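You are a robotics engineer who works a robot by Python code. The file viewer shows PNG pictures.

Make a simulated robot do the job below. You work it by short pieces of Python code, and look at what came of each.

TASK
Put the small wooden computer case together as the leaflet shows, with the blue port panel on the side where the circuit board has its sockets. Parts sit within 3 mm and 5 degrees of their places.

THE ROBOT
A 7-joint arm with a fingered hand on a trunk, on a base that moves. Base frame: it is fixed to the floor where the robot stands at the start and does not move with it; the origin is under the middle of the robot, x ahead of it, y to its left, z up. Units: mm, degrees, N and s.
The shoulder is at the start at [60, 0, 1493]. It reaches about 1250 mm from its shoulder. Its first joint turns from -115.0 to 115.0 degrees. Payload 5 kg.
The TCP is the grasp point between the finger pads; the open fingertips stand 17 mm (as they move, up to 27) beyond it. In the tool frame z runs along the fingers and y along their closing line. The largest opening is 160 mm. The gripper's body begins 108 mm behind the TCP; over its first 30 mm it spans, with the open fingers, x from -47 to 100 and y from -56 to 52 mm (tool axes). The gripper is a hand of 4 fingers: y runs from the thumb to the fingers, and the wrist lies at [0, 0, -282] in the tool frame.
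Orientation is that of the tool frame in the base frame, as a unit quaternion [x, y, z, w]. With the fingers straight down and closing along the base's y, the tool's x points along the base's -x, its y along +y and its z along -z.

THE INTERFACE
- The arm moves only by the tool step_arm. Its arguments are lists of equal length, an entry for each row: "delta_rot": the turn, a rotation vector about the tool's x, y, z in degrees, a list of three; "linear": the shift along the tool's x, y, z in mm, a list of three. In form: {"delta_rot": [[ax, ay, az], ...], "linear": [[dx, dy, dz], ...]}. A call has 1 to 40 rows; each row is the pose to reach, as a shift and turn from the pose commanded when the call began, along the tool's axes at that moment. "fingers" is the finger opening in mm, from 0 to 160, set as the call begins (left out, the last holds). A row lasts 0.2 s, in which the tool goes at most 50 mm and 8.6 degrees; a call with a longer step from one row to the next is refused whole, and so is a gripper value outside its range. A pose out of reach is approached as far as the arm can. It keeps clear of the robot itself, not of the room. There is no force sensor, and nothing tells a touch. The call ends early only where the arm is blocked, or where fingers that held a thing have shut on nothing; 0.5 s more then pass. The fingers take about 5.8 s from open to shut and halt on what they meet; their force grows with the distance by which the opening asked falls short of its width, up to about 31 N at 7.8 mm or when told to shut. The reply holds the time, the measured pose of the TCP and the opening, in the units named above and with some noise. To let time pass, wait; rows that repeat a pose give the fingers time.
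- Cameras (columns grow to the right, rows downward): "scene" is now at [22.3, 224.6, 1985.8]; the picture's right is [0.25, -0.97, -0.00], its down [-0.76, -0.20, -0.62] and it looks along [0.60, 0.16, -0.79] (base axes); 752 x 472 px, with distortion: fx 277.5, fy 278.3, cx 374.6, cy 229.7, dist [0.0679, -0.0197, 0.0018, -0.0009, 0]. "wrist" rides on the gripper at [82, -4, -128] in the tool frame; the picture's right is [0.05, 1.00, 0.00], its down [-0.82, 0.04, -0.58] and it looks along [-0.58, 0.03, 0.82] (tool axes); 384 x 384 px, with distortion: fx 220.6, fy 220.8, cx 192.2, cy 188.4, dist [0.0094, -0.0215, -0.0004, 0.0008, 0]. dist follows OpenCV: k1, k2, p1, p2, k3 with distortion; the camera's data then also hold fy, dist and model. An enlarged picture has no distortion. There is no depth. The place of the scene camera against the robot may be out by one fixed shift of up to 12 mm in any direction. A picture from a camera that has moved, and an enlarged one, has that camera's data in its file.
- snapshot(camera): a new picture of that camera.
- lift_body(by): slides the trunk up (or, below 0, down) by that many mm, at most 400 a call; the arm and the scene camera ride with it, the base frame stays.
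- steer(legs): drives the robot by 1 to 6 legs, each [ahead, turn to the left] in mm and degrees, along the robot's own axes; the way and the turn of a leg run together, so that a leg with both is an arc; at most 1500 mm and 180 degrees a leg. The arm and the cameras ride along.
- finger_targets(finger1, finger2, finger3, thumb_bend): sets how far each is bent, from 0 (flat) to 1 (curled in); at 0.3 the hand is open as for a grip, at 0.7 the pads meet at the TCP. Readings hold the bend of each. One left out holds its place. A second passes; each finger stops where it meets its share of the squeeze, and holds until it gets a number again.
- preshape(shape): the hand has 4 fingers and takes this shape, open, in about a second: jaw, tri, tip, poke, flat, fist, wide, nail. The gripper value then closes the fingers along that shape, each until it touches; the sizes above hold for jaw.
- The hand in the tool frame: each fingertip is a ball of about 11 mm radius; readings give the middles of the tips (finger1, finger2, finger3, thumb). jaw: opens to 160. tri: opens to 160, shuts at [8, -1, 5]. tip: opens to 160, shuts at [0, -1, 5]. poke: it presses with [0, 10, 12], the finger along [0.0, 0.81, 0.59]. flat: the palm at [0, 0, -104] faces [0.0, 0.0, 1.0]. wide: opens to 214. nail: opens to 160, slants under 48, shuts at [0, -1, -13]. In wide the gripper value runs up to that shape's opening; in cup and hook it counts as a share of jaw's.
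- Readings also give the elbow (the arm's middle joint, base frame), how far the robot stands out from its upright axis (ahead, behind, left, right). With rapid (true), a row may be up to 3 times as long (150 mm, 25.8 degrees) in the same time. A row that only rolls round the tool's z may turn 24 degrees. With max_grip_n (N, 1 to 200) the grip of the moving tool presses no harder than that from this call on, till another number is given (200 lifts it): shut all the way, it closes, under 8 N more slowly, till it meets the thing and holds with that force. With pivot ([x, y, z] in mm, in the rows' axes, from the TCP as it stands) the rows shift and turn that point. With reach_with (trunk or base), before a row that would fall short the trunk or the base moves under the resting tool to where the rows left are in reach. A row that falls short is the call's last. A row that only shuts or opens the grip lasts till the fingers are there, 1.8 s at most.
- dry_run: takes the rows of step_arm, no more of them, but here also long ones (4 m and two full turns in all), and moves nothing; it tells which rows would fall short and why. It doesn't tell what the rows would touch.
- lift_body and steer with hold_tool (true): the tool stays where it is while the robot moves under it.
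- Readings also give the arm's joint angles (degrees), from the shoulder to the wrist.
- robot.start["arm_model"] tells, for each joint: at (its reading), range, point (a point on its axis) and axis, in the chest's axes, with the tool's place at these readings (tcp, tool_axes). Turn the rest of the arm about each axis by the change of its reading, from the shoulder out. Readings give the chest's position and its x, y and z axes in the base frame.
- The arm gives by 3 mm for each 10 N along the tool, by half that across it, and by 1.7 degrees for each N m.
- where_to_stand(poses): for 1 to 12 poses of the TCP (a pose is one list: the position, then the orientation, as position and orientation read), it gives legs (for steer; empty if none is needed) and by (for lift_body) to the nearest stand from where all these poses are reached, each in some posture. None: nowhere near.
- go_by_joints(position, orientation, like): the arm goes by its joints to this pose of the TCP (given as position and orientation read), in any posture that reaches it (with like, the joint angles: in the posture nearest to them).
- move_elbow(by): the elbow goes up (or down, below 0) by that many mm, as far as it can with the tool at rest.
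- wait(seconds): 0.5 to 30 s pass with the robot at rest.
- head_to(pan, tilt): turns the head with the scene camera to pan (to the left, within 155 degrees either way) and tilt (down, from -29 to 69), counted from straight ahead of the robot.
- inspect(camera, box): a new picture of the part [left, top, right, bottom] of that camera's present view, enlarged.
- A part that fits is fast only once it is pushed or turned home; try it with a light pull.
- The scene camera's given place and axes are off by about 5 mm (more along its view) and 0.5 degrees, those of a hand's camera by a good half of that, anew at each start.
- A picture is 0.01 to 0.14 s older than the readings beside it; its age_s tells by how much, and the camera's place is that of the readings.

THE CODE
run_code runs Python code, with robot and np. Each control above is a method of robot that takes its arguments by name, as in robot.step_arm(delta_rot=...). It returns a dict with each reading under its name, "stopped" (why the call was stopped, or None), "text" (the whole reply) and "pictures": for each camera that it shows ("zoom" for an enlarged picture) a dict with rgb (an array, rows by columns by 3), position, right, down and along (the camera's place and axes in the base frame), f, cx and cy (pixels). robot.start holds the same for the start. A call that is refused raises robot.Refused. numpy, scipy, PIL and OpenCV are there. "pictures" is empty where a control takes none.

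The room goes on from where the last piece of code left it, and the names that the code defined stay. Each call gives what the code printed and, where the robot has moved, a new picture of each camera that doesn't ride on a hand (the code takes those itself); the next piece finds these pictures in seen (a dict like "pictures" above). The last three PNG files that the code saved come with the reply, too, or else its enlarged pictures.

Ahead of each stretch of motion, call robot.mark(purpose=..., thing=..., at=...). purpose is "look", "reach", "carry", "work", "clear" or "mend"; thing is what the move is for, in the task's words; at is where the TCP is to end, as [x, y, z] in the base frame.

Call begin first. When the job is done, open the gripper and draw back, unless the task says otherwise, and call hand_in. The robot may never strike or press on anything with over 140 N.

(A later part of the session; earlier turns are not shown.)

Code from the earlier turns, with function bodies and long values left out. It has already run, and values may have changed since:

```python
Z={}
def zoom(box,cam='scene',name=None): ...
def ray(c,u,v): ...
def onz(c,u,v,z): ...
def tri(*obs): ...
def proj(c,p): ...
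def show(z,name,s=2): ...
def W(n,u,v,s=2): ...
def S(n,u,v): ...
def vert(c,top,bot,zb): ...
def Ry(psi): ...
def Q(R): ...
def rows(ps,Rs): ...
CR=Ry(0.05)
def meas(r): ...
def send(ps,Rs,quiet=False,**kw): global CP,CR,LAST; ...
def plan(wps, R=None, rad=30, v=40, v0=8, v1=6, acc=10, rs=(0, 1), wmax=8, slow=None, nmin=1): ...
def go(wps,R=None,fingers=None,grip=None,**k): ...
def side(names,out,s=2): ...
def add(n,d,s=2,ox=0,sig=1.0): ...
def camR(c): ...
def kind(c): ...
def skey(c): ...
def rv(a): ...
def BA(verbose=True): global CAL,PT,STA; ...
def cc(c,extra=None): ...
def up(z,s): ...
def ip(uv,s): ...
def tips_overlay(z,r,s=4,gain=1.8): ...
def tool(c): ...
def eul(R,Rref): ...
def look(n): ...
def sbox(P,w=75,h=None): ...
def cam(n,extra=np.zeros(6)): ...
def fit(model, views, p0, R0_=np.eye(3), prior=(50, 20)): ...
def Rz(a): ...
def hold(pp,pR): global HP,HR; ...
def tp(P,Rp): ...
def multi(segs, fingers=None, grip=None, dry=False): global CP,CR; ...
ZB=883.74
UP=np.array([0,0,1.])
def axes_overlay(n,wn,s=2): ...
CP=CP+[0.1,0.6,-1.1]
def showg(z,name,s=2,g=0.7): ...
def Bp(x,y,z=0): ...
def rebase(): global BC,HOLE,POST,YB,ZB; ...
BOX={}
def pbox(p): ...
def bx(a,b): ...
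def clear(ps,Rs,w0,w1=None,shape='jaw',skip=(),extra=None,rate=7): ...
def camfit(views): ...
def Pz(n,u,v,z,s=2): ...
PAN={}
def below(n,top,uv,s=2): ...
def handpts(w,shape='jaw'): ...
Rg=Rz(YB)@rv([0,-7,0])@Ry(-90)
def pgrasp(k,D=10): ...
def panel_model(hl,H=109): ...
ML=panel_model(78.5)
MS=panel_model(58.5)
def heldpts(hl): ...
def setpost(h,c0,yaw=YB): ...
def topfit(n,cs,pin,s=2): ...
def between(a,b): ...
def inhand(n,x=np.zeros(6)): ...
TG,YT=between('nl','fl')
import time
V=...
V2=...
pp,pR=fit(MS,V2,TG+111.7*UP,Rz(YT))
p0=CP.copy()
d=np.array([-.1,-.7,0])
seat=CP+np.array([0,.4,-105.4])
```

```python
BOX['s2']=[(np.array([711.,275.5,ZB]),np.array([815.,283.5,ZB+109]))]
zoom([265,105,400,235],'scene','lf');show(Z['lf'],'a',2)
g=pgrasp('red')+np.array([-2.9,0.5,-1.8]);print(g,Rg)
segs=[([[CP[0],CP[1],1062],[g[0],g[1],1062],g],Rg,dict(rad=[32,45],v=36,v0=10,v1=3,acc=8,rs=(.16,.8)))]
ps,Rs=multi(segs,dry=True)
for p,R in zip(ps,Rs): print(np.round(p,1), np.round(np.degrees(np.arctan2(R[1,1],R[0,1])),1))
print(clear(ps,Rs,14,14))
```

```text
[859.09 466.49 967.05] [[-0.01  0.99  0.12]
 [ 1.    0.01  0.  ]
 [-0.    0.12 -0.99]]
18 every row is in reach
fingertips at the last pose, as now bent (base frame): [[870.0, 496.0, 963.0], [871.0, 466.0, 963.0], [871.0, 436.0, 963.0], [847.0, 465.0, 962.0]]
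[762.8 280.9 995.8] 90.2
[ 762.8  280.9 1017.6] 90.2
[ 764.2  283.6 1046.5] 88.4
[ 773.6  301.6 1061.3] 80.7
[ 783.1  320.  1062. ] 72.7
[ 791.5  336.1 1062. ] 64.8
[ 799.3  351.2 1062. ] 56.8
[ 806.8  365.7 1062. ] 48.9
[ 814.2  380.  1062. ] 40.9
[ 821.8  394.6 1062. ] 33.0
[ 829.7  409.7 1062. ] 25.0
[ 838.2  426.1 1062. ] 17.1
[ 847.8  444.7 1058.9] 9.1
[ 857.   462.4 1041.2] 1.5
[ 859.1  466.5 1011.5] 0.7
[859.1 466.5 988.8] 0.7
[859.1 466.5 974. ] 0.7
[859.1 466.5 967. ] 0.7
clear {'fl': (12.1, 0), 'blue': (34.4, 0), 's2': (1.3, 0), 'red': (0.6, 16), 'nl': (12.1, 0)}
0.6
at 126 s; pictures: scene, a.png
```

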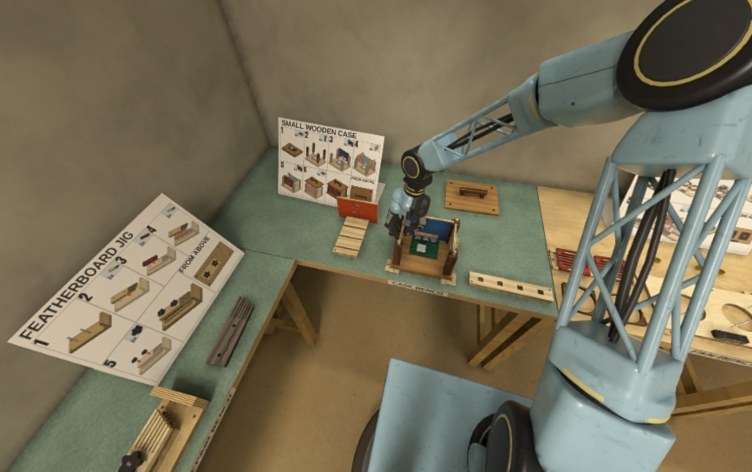

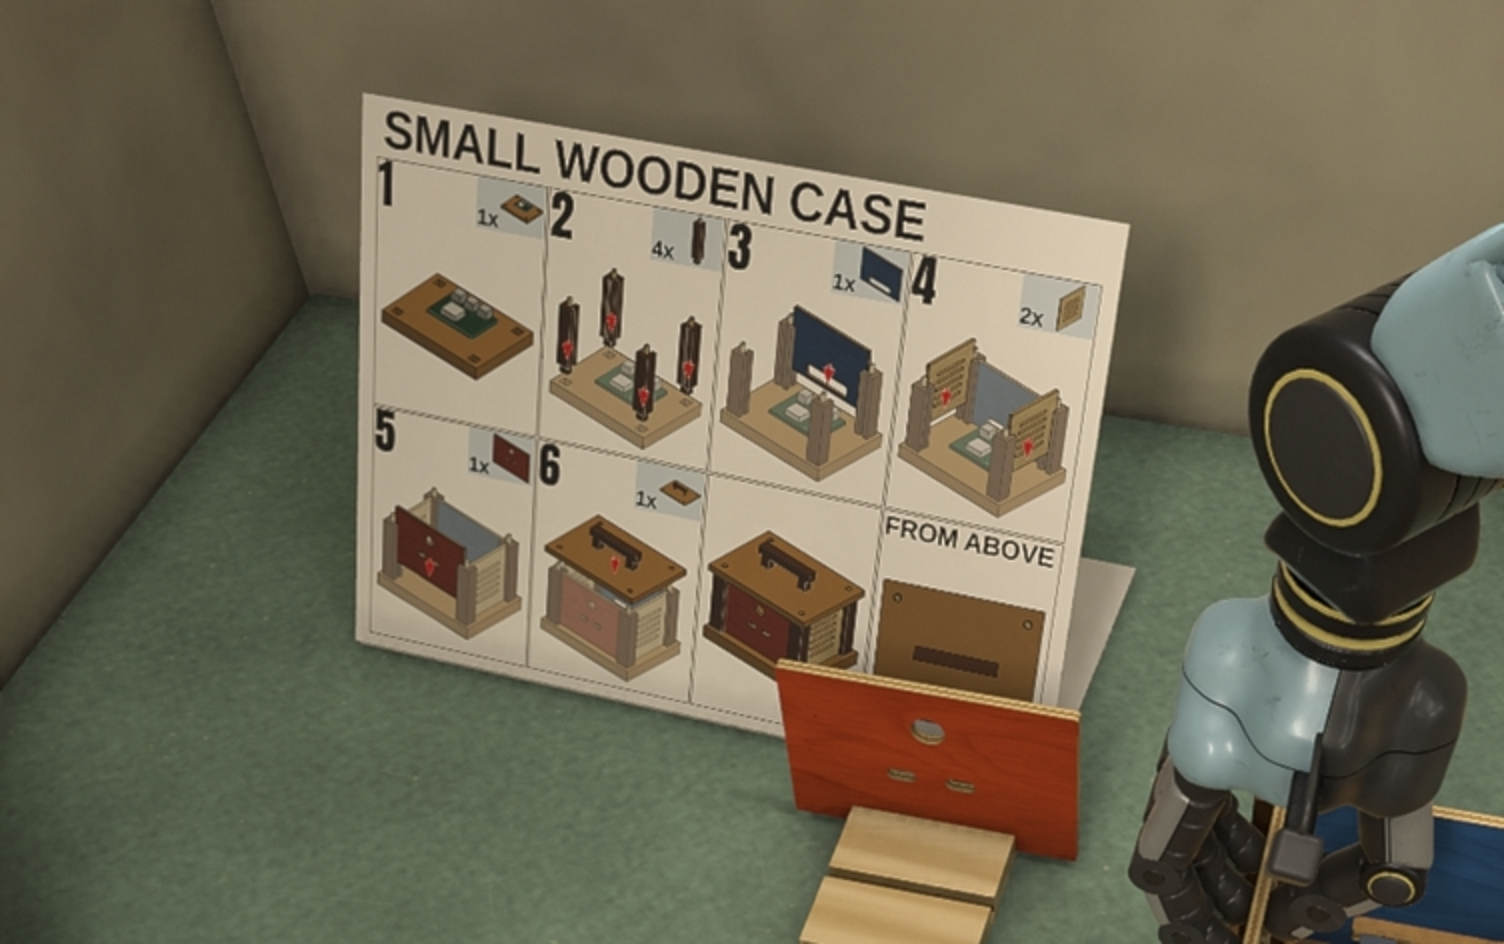

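```python
l1=Pz('lf',356,640,860.3,2);l2=Pz('lf',780,738,860.3,2);print(l1,l2)
assert min(l1[0],l2[0])>915
robot.mark(purpose='clear',thing='second side panel',at=[float(CP[0]),float(CP[1]),1046.])
send([CP],[CR],fingers=16)
robot.mark(purpose='reach',thing='red front panel',at=[float(x) for x in g])
multi(segs)
time.sleep(.6)
zoom([60,0,340,280],'wrist','w55');zoom(sbox(PAN['red']+[0,0,-25],86),'scene','s55')
show(Z['s55'],'a',2);show(Z['w55'],'b',3)
```

```text
[923.37 839.29 860.3 ] [910.33 572.   860.3 ]
Traceback (most recent call last):
  File "code90", line 2, in <module>
    assert min(l1[0],l2[0])>915
           ^^^^^^^^^^^^^^^^^^^^
AssertionError
at 126 s; pictures: none, as the robot has not moved
```

```python
e=(l1-l2)/np.linalg.norm(l1-l2);n=np.array([e[1],-e[0],0])
for z in range(1000,1300,10):
    q=Pz('lf',363,93,z,2)
    if abs((q-l1)@e)<6: print(z,q,(q-l1)@e,(q-l1)@n, Pz('lf',1130,224,z,2))
```

```text
1120 [1077.    834.97 1120.  ] 3.1668377888918586 153.65733518046096 [1060.    411.53 1120.  ]
at 126 s; pictures: none, as the robot has not moved
```

```python
robot.mark(purpose='clear',thing='second side panel',at=[float(CP[0]),float(CP[1]),1046.])
send([CP],[CR],fingers=16)
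robot.mark(purpose='reach',thing='red front panel',at=[float(x) for x in g])
multi(segs)
time.sleep(.6)
zoom([60,0,340,280],'wrist','w55');zoom(sbox(PAN['red']+[0,0,-25],86),'scene','s55')
show(Z['s55'],'a',2);show(Z['w55'],'b',3)
```

```text
n 1 stopped None t 127.0 pos [764.3 280.2 982.7] err [ 1.46 -0.73  0.79] roterr [-0.23  0.09 -0.43] w 15.2
  tips [[29.4, 18.5, 6.5], [0.5, 18.6, 6.0], [-30.2, 18.0, 5.5], [0.5, -21.3, 4.9]] 
  q [7.5, 38.5, 41.6, 114.1, -33.2, 36.9, -36.2] chest [165.0, -0.8, 1212.4]
n 18 stopped None t 131.0 pos [860.8 467.  968.4] err [1.71 0.51 1.35] roterr [-0.03  0.02 -0.11] w 15.1
  tips [[29.4, 18.5, 6.5], [0.5, 18.6, 6.0], [-30.2, 18.0, 5.5], [0.5, -21.3, 4.9]] 
  q [-28.1, 47.4, 15.0, 86.0, -22.3, 44.2, 52.9] chest [164.2, -0.2, 1213.4]
at 131 s; pictures: scene, a.png, b.png
```

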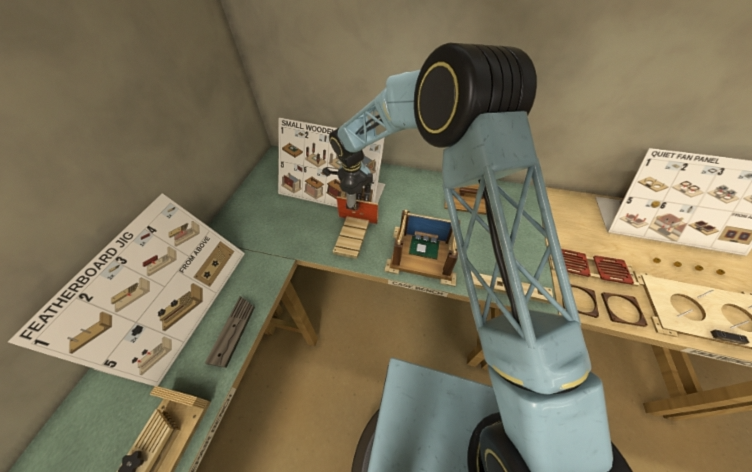

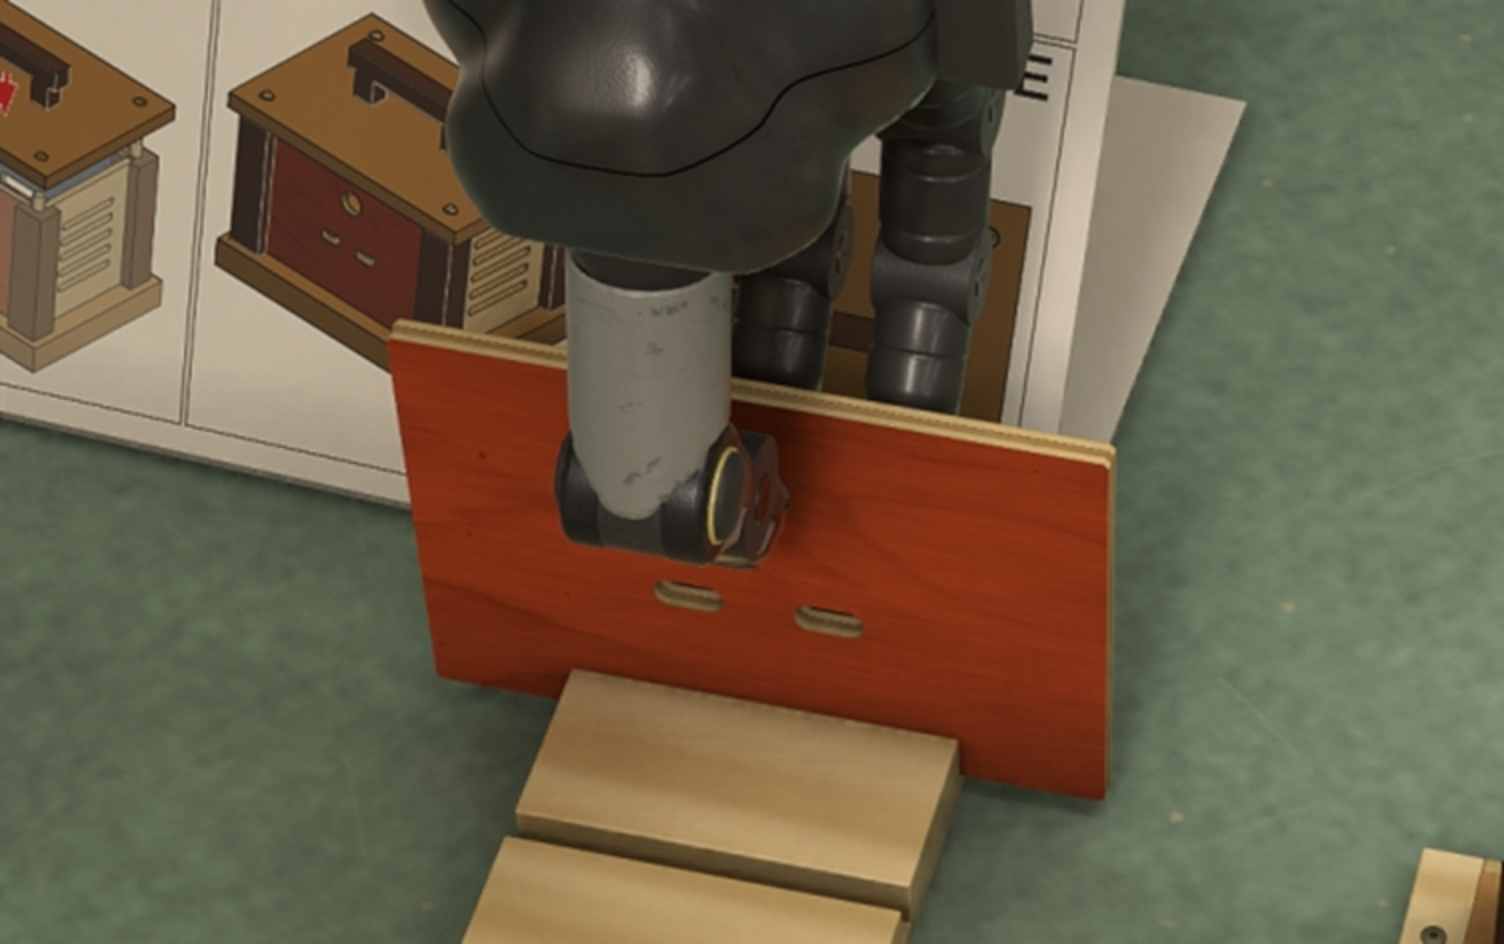

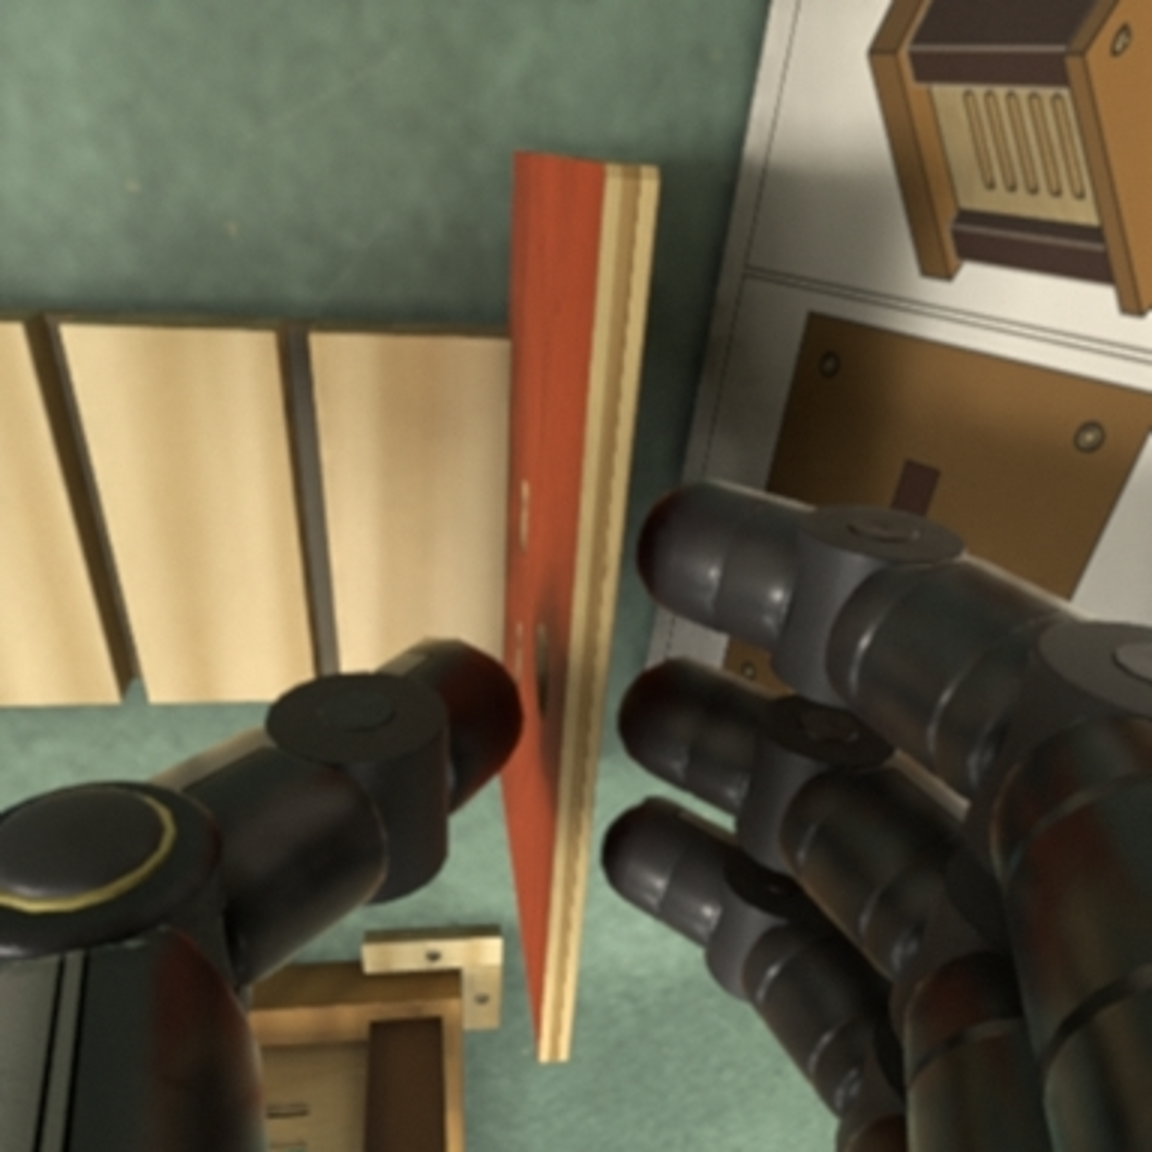

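```python
g2=CP+np.array([.8,0,-.5])
send([g2]*3,[CR]*3,fingers=0,max_grip_n=18)
TG,YT=between('nl','nr');print(TG,YT)
robot.mark(purpose='carry',thing='red front panel',at=[float(TG[0]),float(TG[1]),float(TG[2]+101)])
send([g2+h*UP for h in (3,9,17,27,36)],[CR]*5)
time.sleep(.6)
zoom([60,0,340,280],'wrist','w56');zoom(sbox(PAN['red']+[0,0,-25],100),'scene','s56')
show(Z['s56'],'a',2);show(Z['w56'],'b',3)
```

```text
n 3 stopped None t 132.6 pos [860.8 466.1 967.5] err [ 0.91 -0.39  0.95] roterr [-0.03  0.02 -0.11] w 3.0
  tips [[29.7, 11.3, 5.8], [0.2, 10.9, 5.5], [-30.2, 10.9, 5.2], [-0.2, -12.9, 3.9]] 
  q [-28.1, 47.4, 15.0, 86.0, -22.3, 44.1, 52.9] chest [164.3, -0.2, 1213.3]
[699.33 193.82 881.46] 0.7461199837125947
n 5 stopped None t 134.0 pos [ 859.4  465.7 1003.6] err [-0.49 -0.79  1.05] roterr [-0.04 -0.13 -0.03] w 3.0
  tips [[29.7, 11.3, 5.8], [0.2, 10.9, 5.5], [-30.2, 10.9, 5.2], [-0.2, -12.9, 3.9]] 
  q [-27.7, 44.9, 15.6, 85.7, -21.3, 46.8, 51.8] chest [164.2, -0.2, 1213.3]
at 134 s; pictures: scene, a.png, b.png
```

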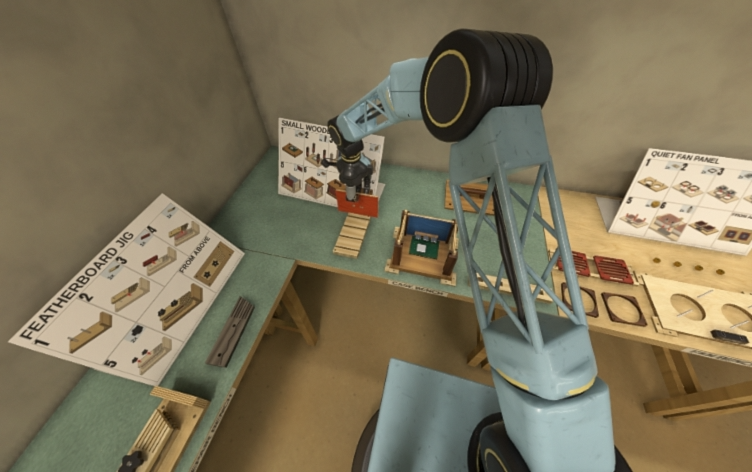

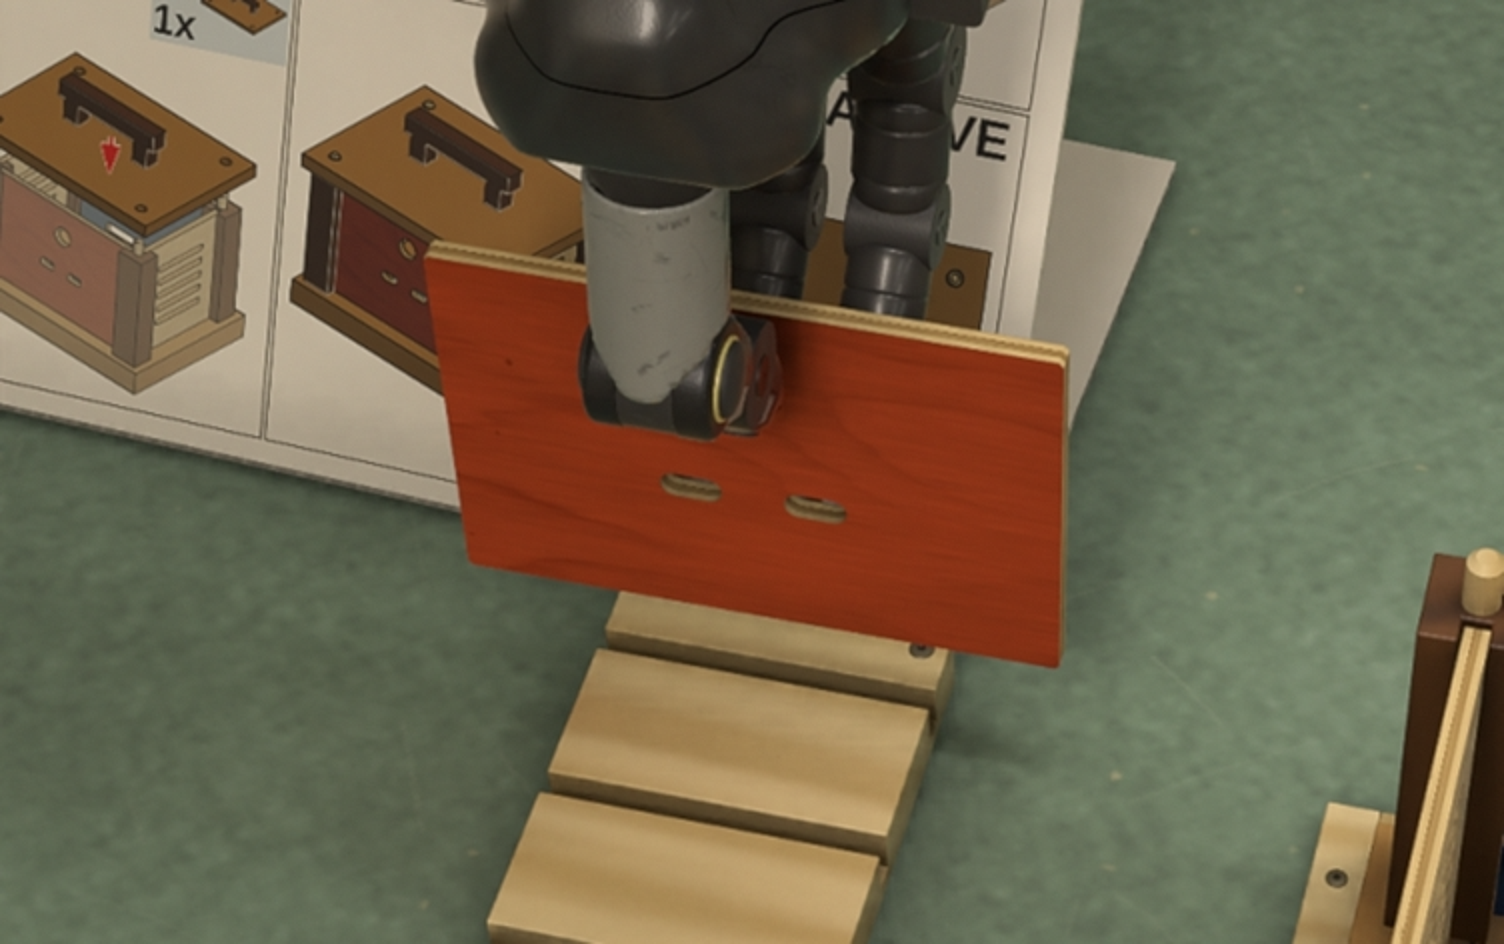

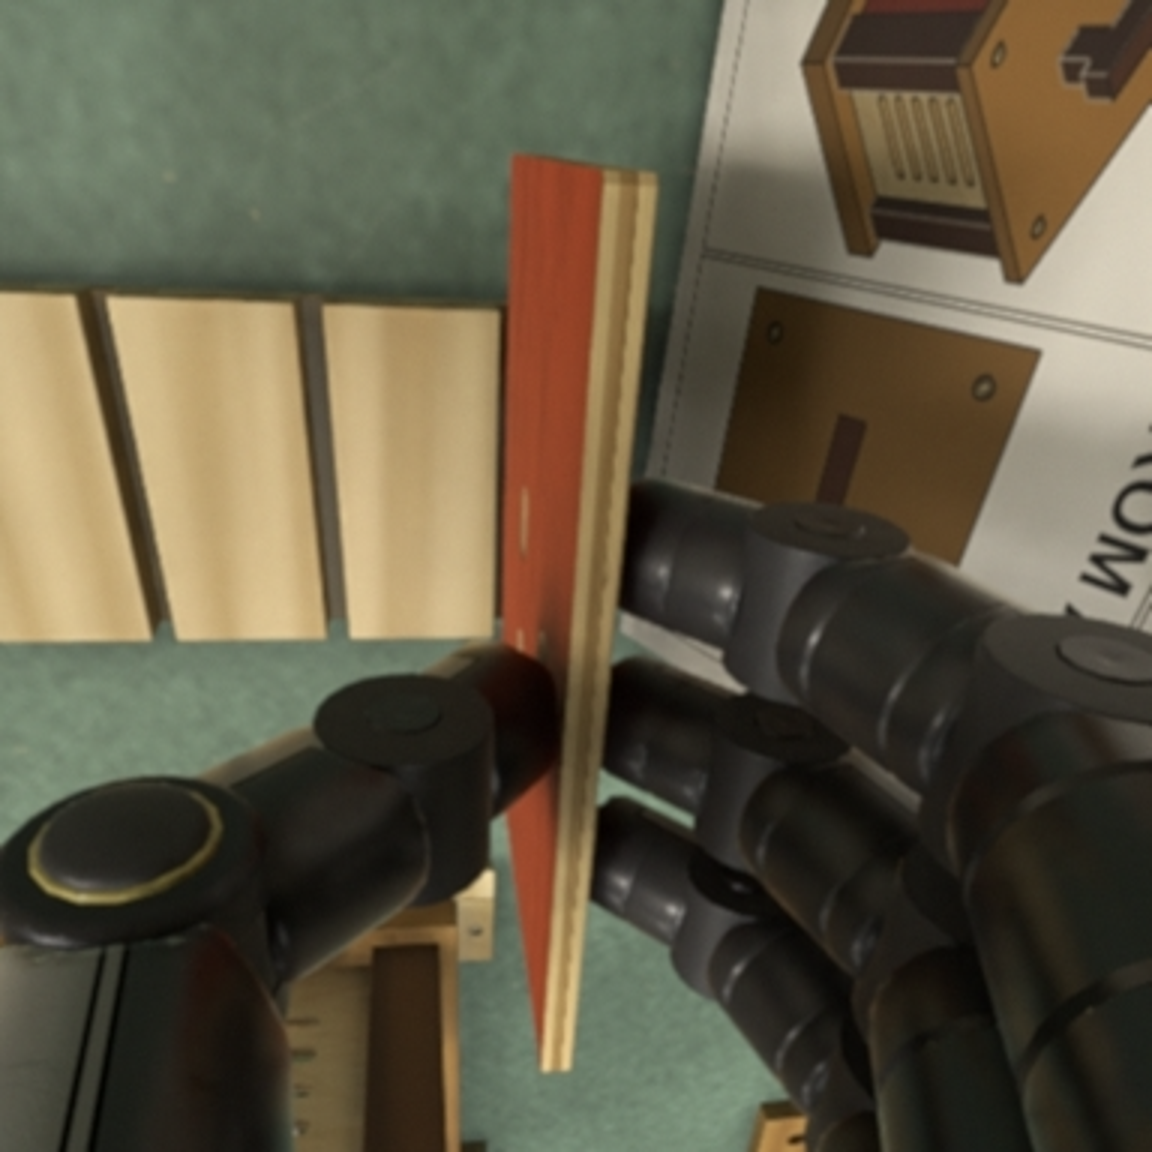

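```python
V=[('w56',3,0,dict(dnl=(604,169),dfl=(657,172),tnr=(541,1074),tfr=(571,1074),bnl=(513,154)),dict()),
   ('s56',2,0,dict(tnl=(424,257),tfl=(433,239),tnr=(1064,364),tfr=(1070,346),bnl=(470,563),bnr=(1058,669)),dict(sLf=(1336,878),flpin=(1487,556),fltnl=(1418,634),fltfl=(1436,553)))]
pp,pR=fit(ML,V,PAN['red']-73*UP)
hold(pp,pR);b,Rb=tp(TG,Rz(YT));print(b)
segs=[([[CP[0]-8,CP[1],b[2]+158],b+158*UP,b+129*UP],Rb,dict(rad=[50,22],v=42,v0=8,v1=3,acc=8,rs=(.2,.9)))]
ps,Rs=multi(segs,dry=True)
for p,R in zip(ps,Rs): print(np.round(p,1))
print(clear(ps,Rs,4,4,skip=('red',),extra=heldpts(78.5)))
```

```text
pose [861.16 464.54 902.47] rot [-0.06 -0.19  0.87] sd [0.45 0.29 0.44 0.11 0.15 0.11]
 cam [[-0.18, 0.05, -0.12, -0.0, -0.01, 0.0], [-0.22, -0.26, 0.5, 0.08, -0.05, 0.02]] 
 res [-0.1  0.2  0.2  0.2  0.2 -0.2 -0.8 -1.4 -0.   0.1 -1.3 -1.1 -2.2 -0.3  0.6 -0.   0.4  0.1  0.   0.2  2.8  0.3  1.1 -0.6  0.1  2.  -1.2 -0.  -0.4  0. ]
held at [ -1.96 -10.96  99.49]
[698.4  195.67 981.55]
15 every row is in reach
fingertips at the last pose, as now bent (base frame): [[710.0, 225.0, 1107.0], [710.0, 195.0, 1107.0], [711.0, 165.0, 1107.0], [686.0, 195.0, 1106.0]]
[ 859.2  466.5 1014.2]
[ 858.1  466.5 1033.6]
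[ 856.5  466.5 1060.7]
[ 854.4  466.3 1095.4]
[ 844.1  451.9 1130.7]
[ 824.2  417.7 1139.5]
[ 803.9  381.8 1139.5]
[ 783.6  346.  1139.5]
[ 763.3  310.1 1139.5]
[ 742.9  274.3 1139.5]
[ 724.4  241.5 1139.5]
[ 709.6  215.5 1139.5]
[ 700.   198.5 1131.3]
[ 698.4  195.7 1117.3]
[ 698.4  195.7 1110.5]
clear {'s1': (23.7, 14), 's2': (24.0, 14), 'nl': (5.6, 14), 'nr': (5.5, 14)}
5.5
at 134 s; pictures: scene
```

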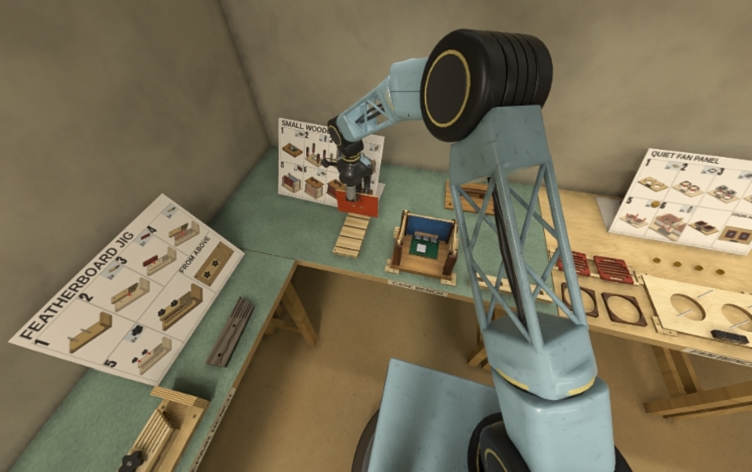

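```python
b=b+np.array([.3,1.6,0])
segs=[([[CP[0]-8,CP[1],b[2]+158],b+158*UP,b+129*UP],Rb,dict(rad=[50,22],v=42,v0=8,v1=3,acc=8,rs=(.2,.9)))]
multi(segs)
time.sleep(.7)
zoom([60,0,340,280],'wrist','w57');zoom([160,0,230,70],'wrist','wf57');zoom(sbox(TG+[0,0,160],96),'scene','s57')
show(Z['w57'],'a',3);show(Z['s57'],'b',2);show(Z['wf57'],'c',3)
```

```text
n 15 stopped None t 137.3 pos [ 697.3  197.  1111.3] err [-1.4  -0.27  0.75] roterr [-0.01 -0.08 -0.07] w 3.0
  tips [[29.7, 11.3, 5.8], [0.2, 10.9, 5.5], [-30.2, 10.9, 5.2], [-0.2, -12.9, 3.9]] 
  q [-7.9, 11.0, 17.9, 126.2, -10.2, 37.4, 32.4] chest [164.4, -0.3, 1213.0]
at 137 s; pictures: scene, a.png, b.png, c.png
```

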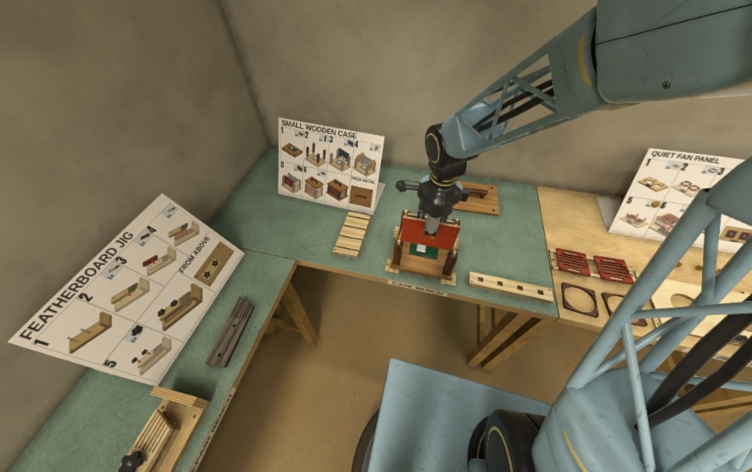

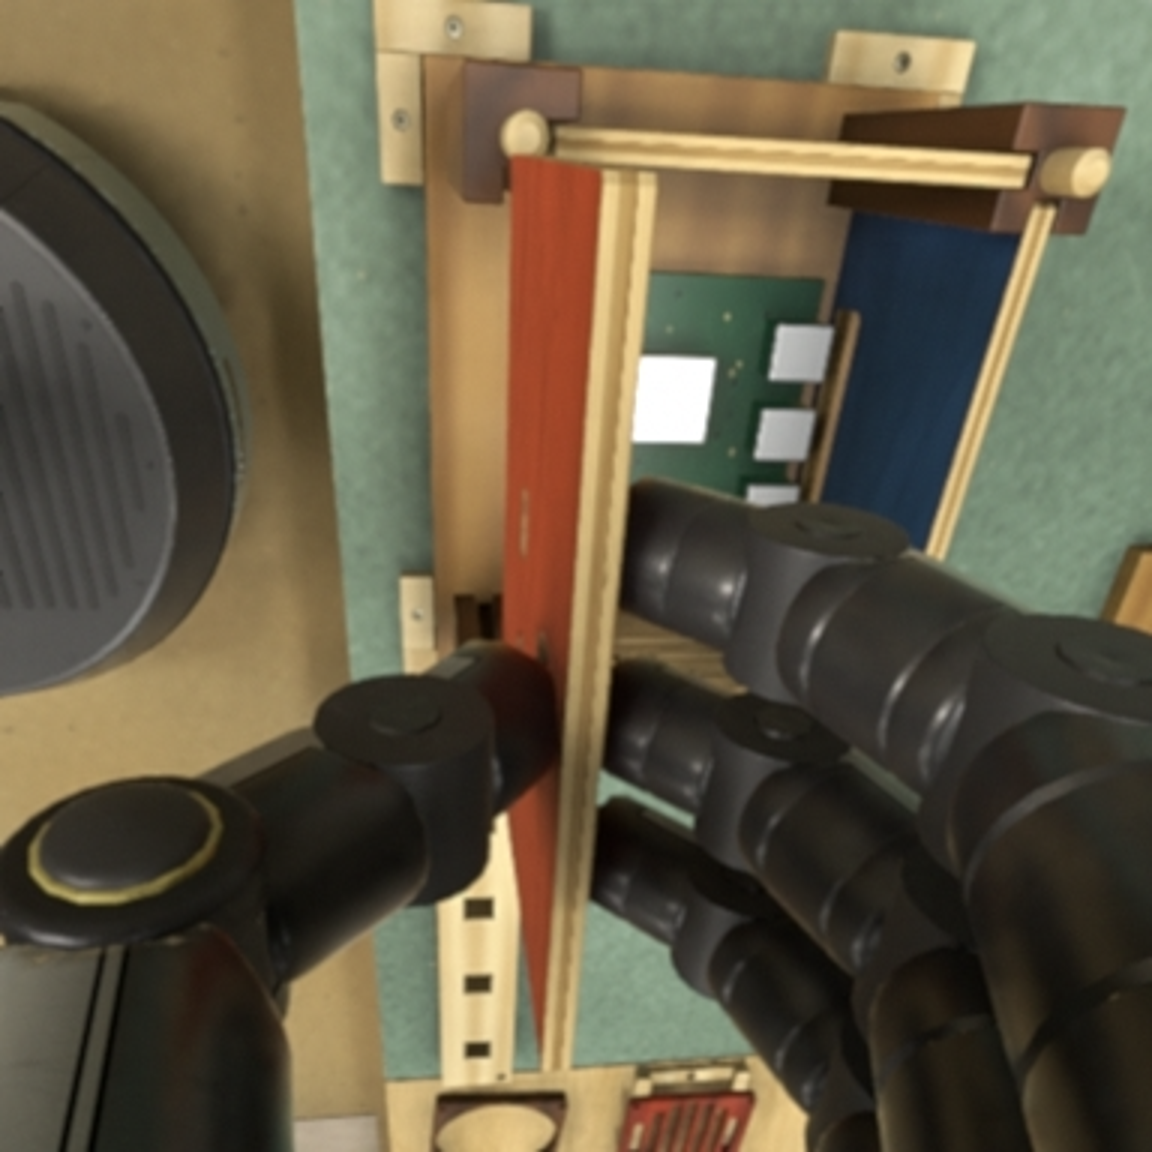

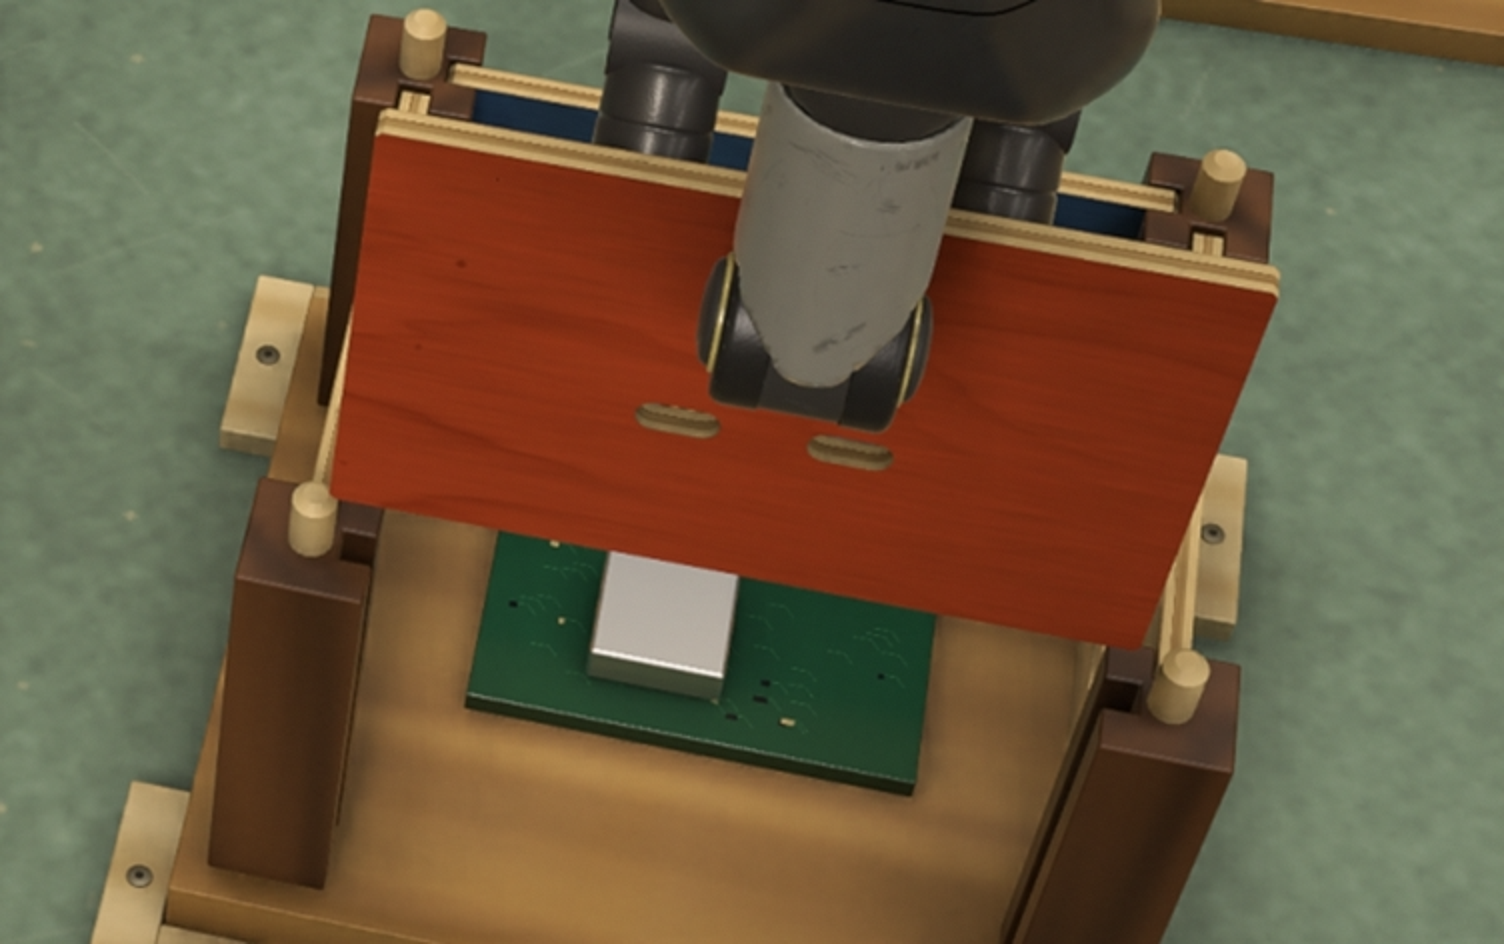

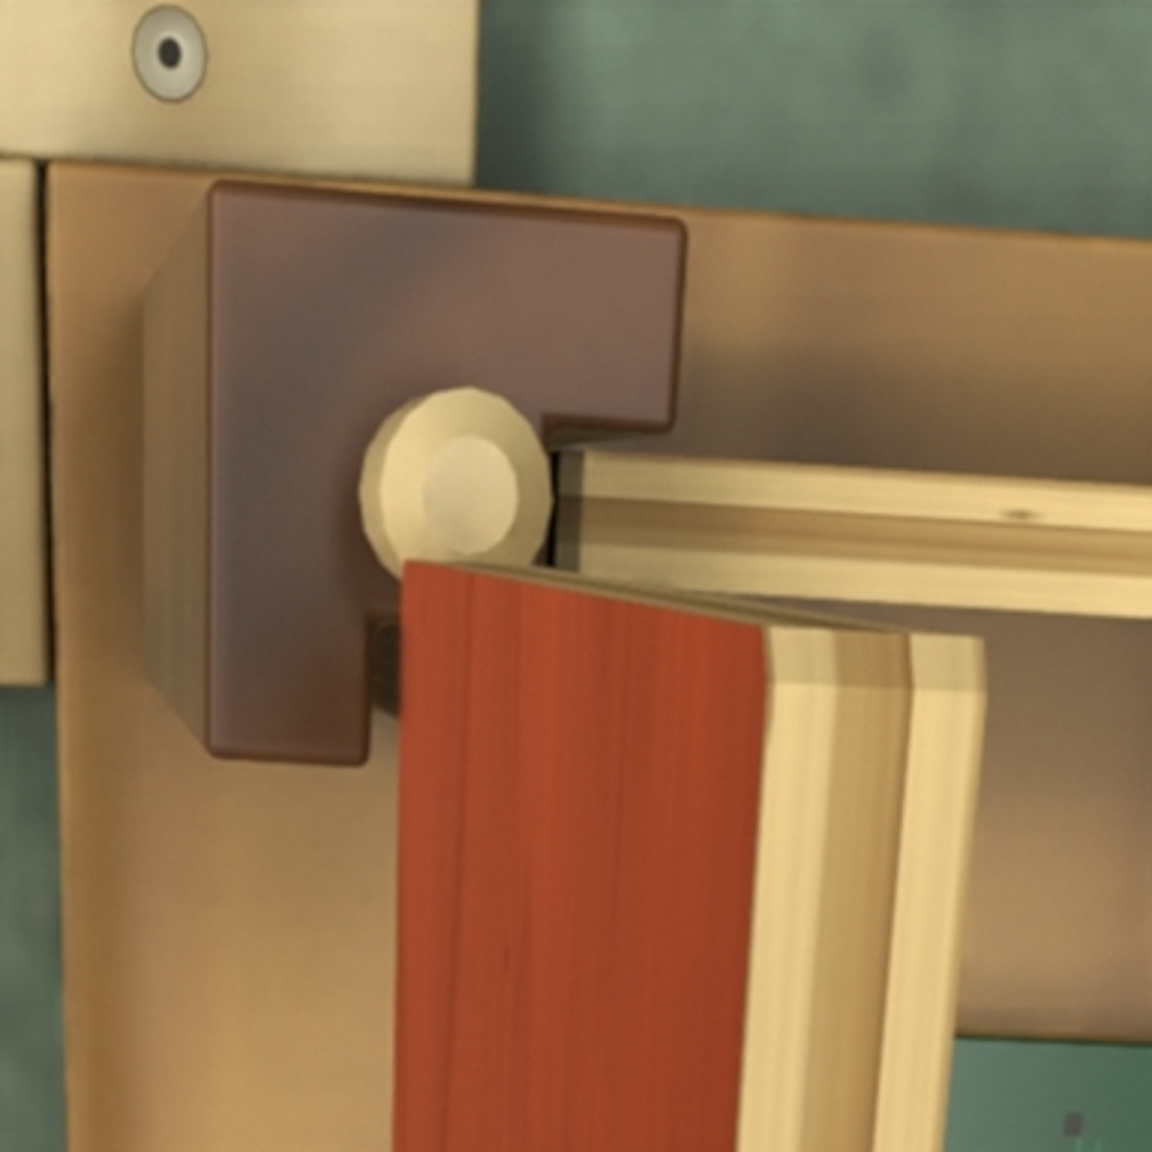

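```python
SS=dict(nlpin=(314,490),nrpin=(1187,658),flpin=(425,18),frpin=(1225,159),nltnl=(237,578),nltnr=(362,602),nltfl=(261,478),nrtnl=(1099,748),nrtnr=(1233,774),nrtfr=(1241,666),sLf=(267,355),sLn=(139,876),sRf=(1212,534))
V=[('w57',3,0,dict(tnr=(541,1074),tfr=(571,1074)),dict(sLn=(454,27),sNl=(402,119),sLf=(903,61),sNr=(418,614))),
   ('wf57',3,0,dict(cnl=(405,561),dnl=(765,627),dfl=(982,637)),dict(nltnl=(208,179),nltfl=(690,220),nltnr=(206,756),nlpin=(471,494),sLn=(169,53))),
   ('s57',2,0,dict(tnl=(375,133),tfl=(380,108),tnr=(1278,296),tfr=(1280,268),bnl=(330,496),bnr=(1141,649)),SS)]
pp,pR=fit(ML,V,TG+129*UP,Rz(YT))
print(pp-TG)
for e in (1,-1): print(pp+pR@np.array([0,78.5*e,0])-(TG+Rz(YT)@np.array([0,78.5*e,0])))
```

```text
pose [ 698.98  197.21 1010.33] rot [0.18 0.09 0.29] sd [0.18 0.08 0.27 0.05 0.08 0.09]
 cam [[-0.03, 0.07, -0.15, -0.01, -0.01, -0.0], [-0.07, -1.5, -0.14, 0.01, 0.02, -0.06]] 
 res [ 0.2  0.8 -0.7 -0.4 -0.2  0.5 -0.5  0.6  1.1  1.3 -0.3  0.6  1.2  0.1  0.1 -0.5 -0.4  0.3  1.3  1.9 -2.3 -1.4  2.7 -0.5 -0.8 -0.4 -1.1 -0.2 -0.2 -0.   0.4
  0.   1.3 -1.9  0.9 -0.6 -1.3  1.6 -1.   2.4  0.9  3.5  0.6  3.  -0.4  1.6  1.6  1.9 -1.7 -0.8 -0.3 -0.2 -1.5 -1.3  0.3 -1.7  0.5 -1.8 -0.6 -1.3  0.4 -0.6
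  0.4  0.6 -1.3 -0.9]
[ -0.34   3.39 128.87]
[ -0.74   3.38 129.11]
[  0.06   3.4  128.62]
at 137 s; pictures: none, as the robot has not moved
```

```python
hold(pp,pR);b,Rb=tp(TG,Rz(YT))
send([b+127*UP,b+122*UP,b+116*UP,b+112*UP],[Rb]*4)
time.sleep(.7)
zoom([60,0,340,280],'wrist','w58');zoom([160,0,230,70],'wrist','wf58');zoom(sbox(TG+[0,0,160],96),'scene','s58')
show(Z['w58'],'a',3);show(Z['s58'],'b',2);show(Z['wf58'],'c',3)
```

```text
held at [ -0.17 -11.6   99.55]
n 4 stopped None t 138.5 pos [ 699.2  194.3 1093.8] err [0.31 0.1  0.12] roterr [ 0.12 -0.08 -0.27] w 3.0
  tips [[29.7, 11.3, 5.8], [0.2, 10.9, 5.5], [-30.2, 10.9, 5.2], [-0.2, -12.9, 3.9]] 
  q [-8.2, 12.5, 17.2, 127.0, -11.3, 35.3, 33.6] chest [164.3, -0.3, 1213.0]
at 139 s; pictures: scene, a.png, b.png, c.png
```

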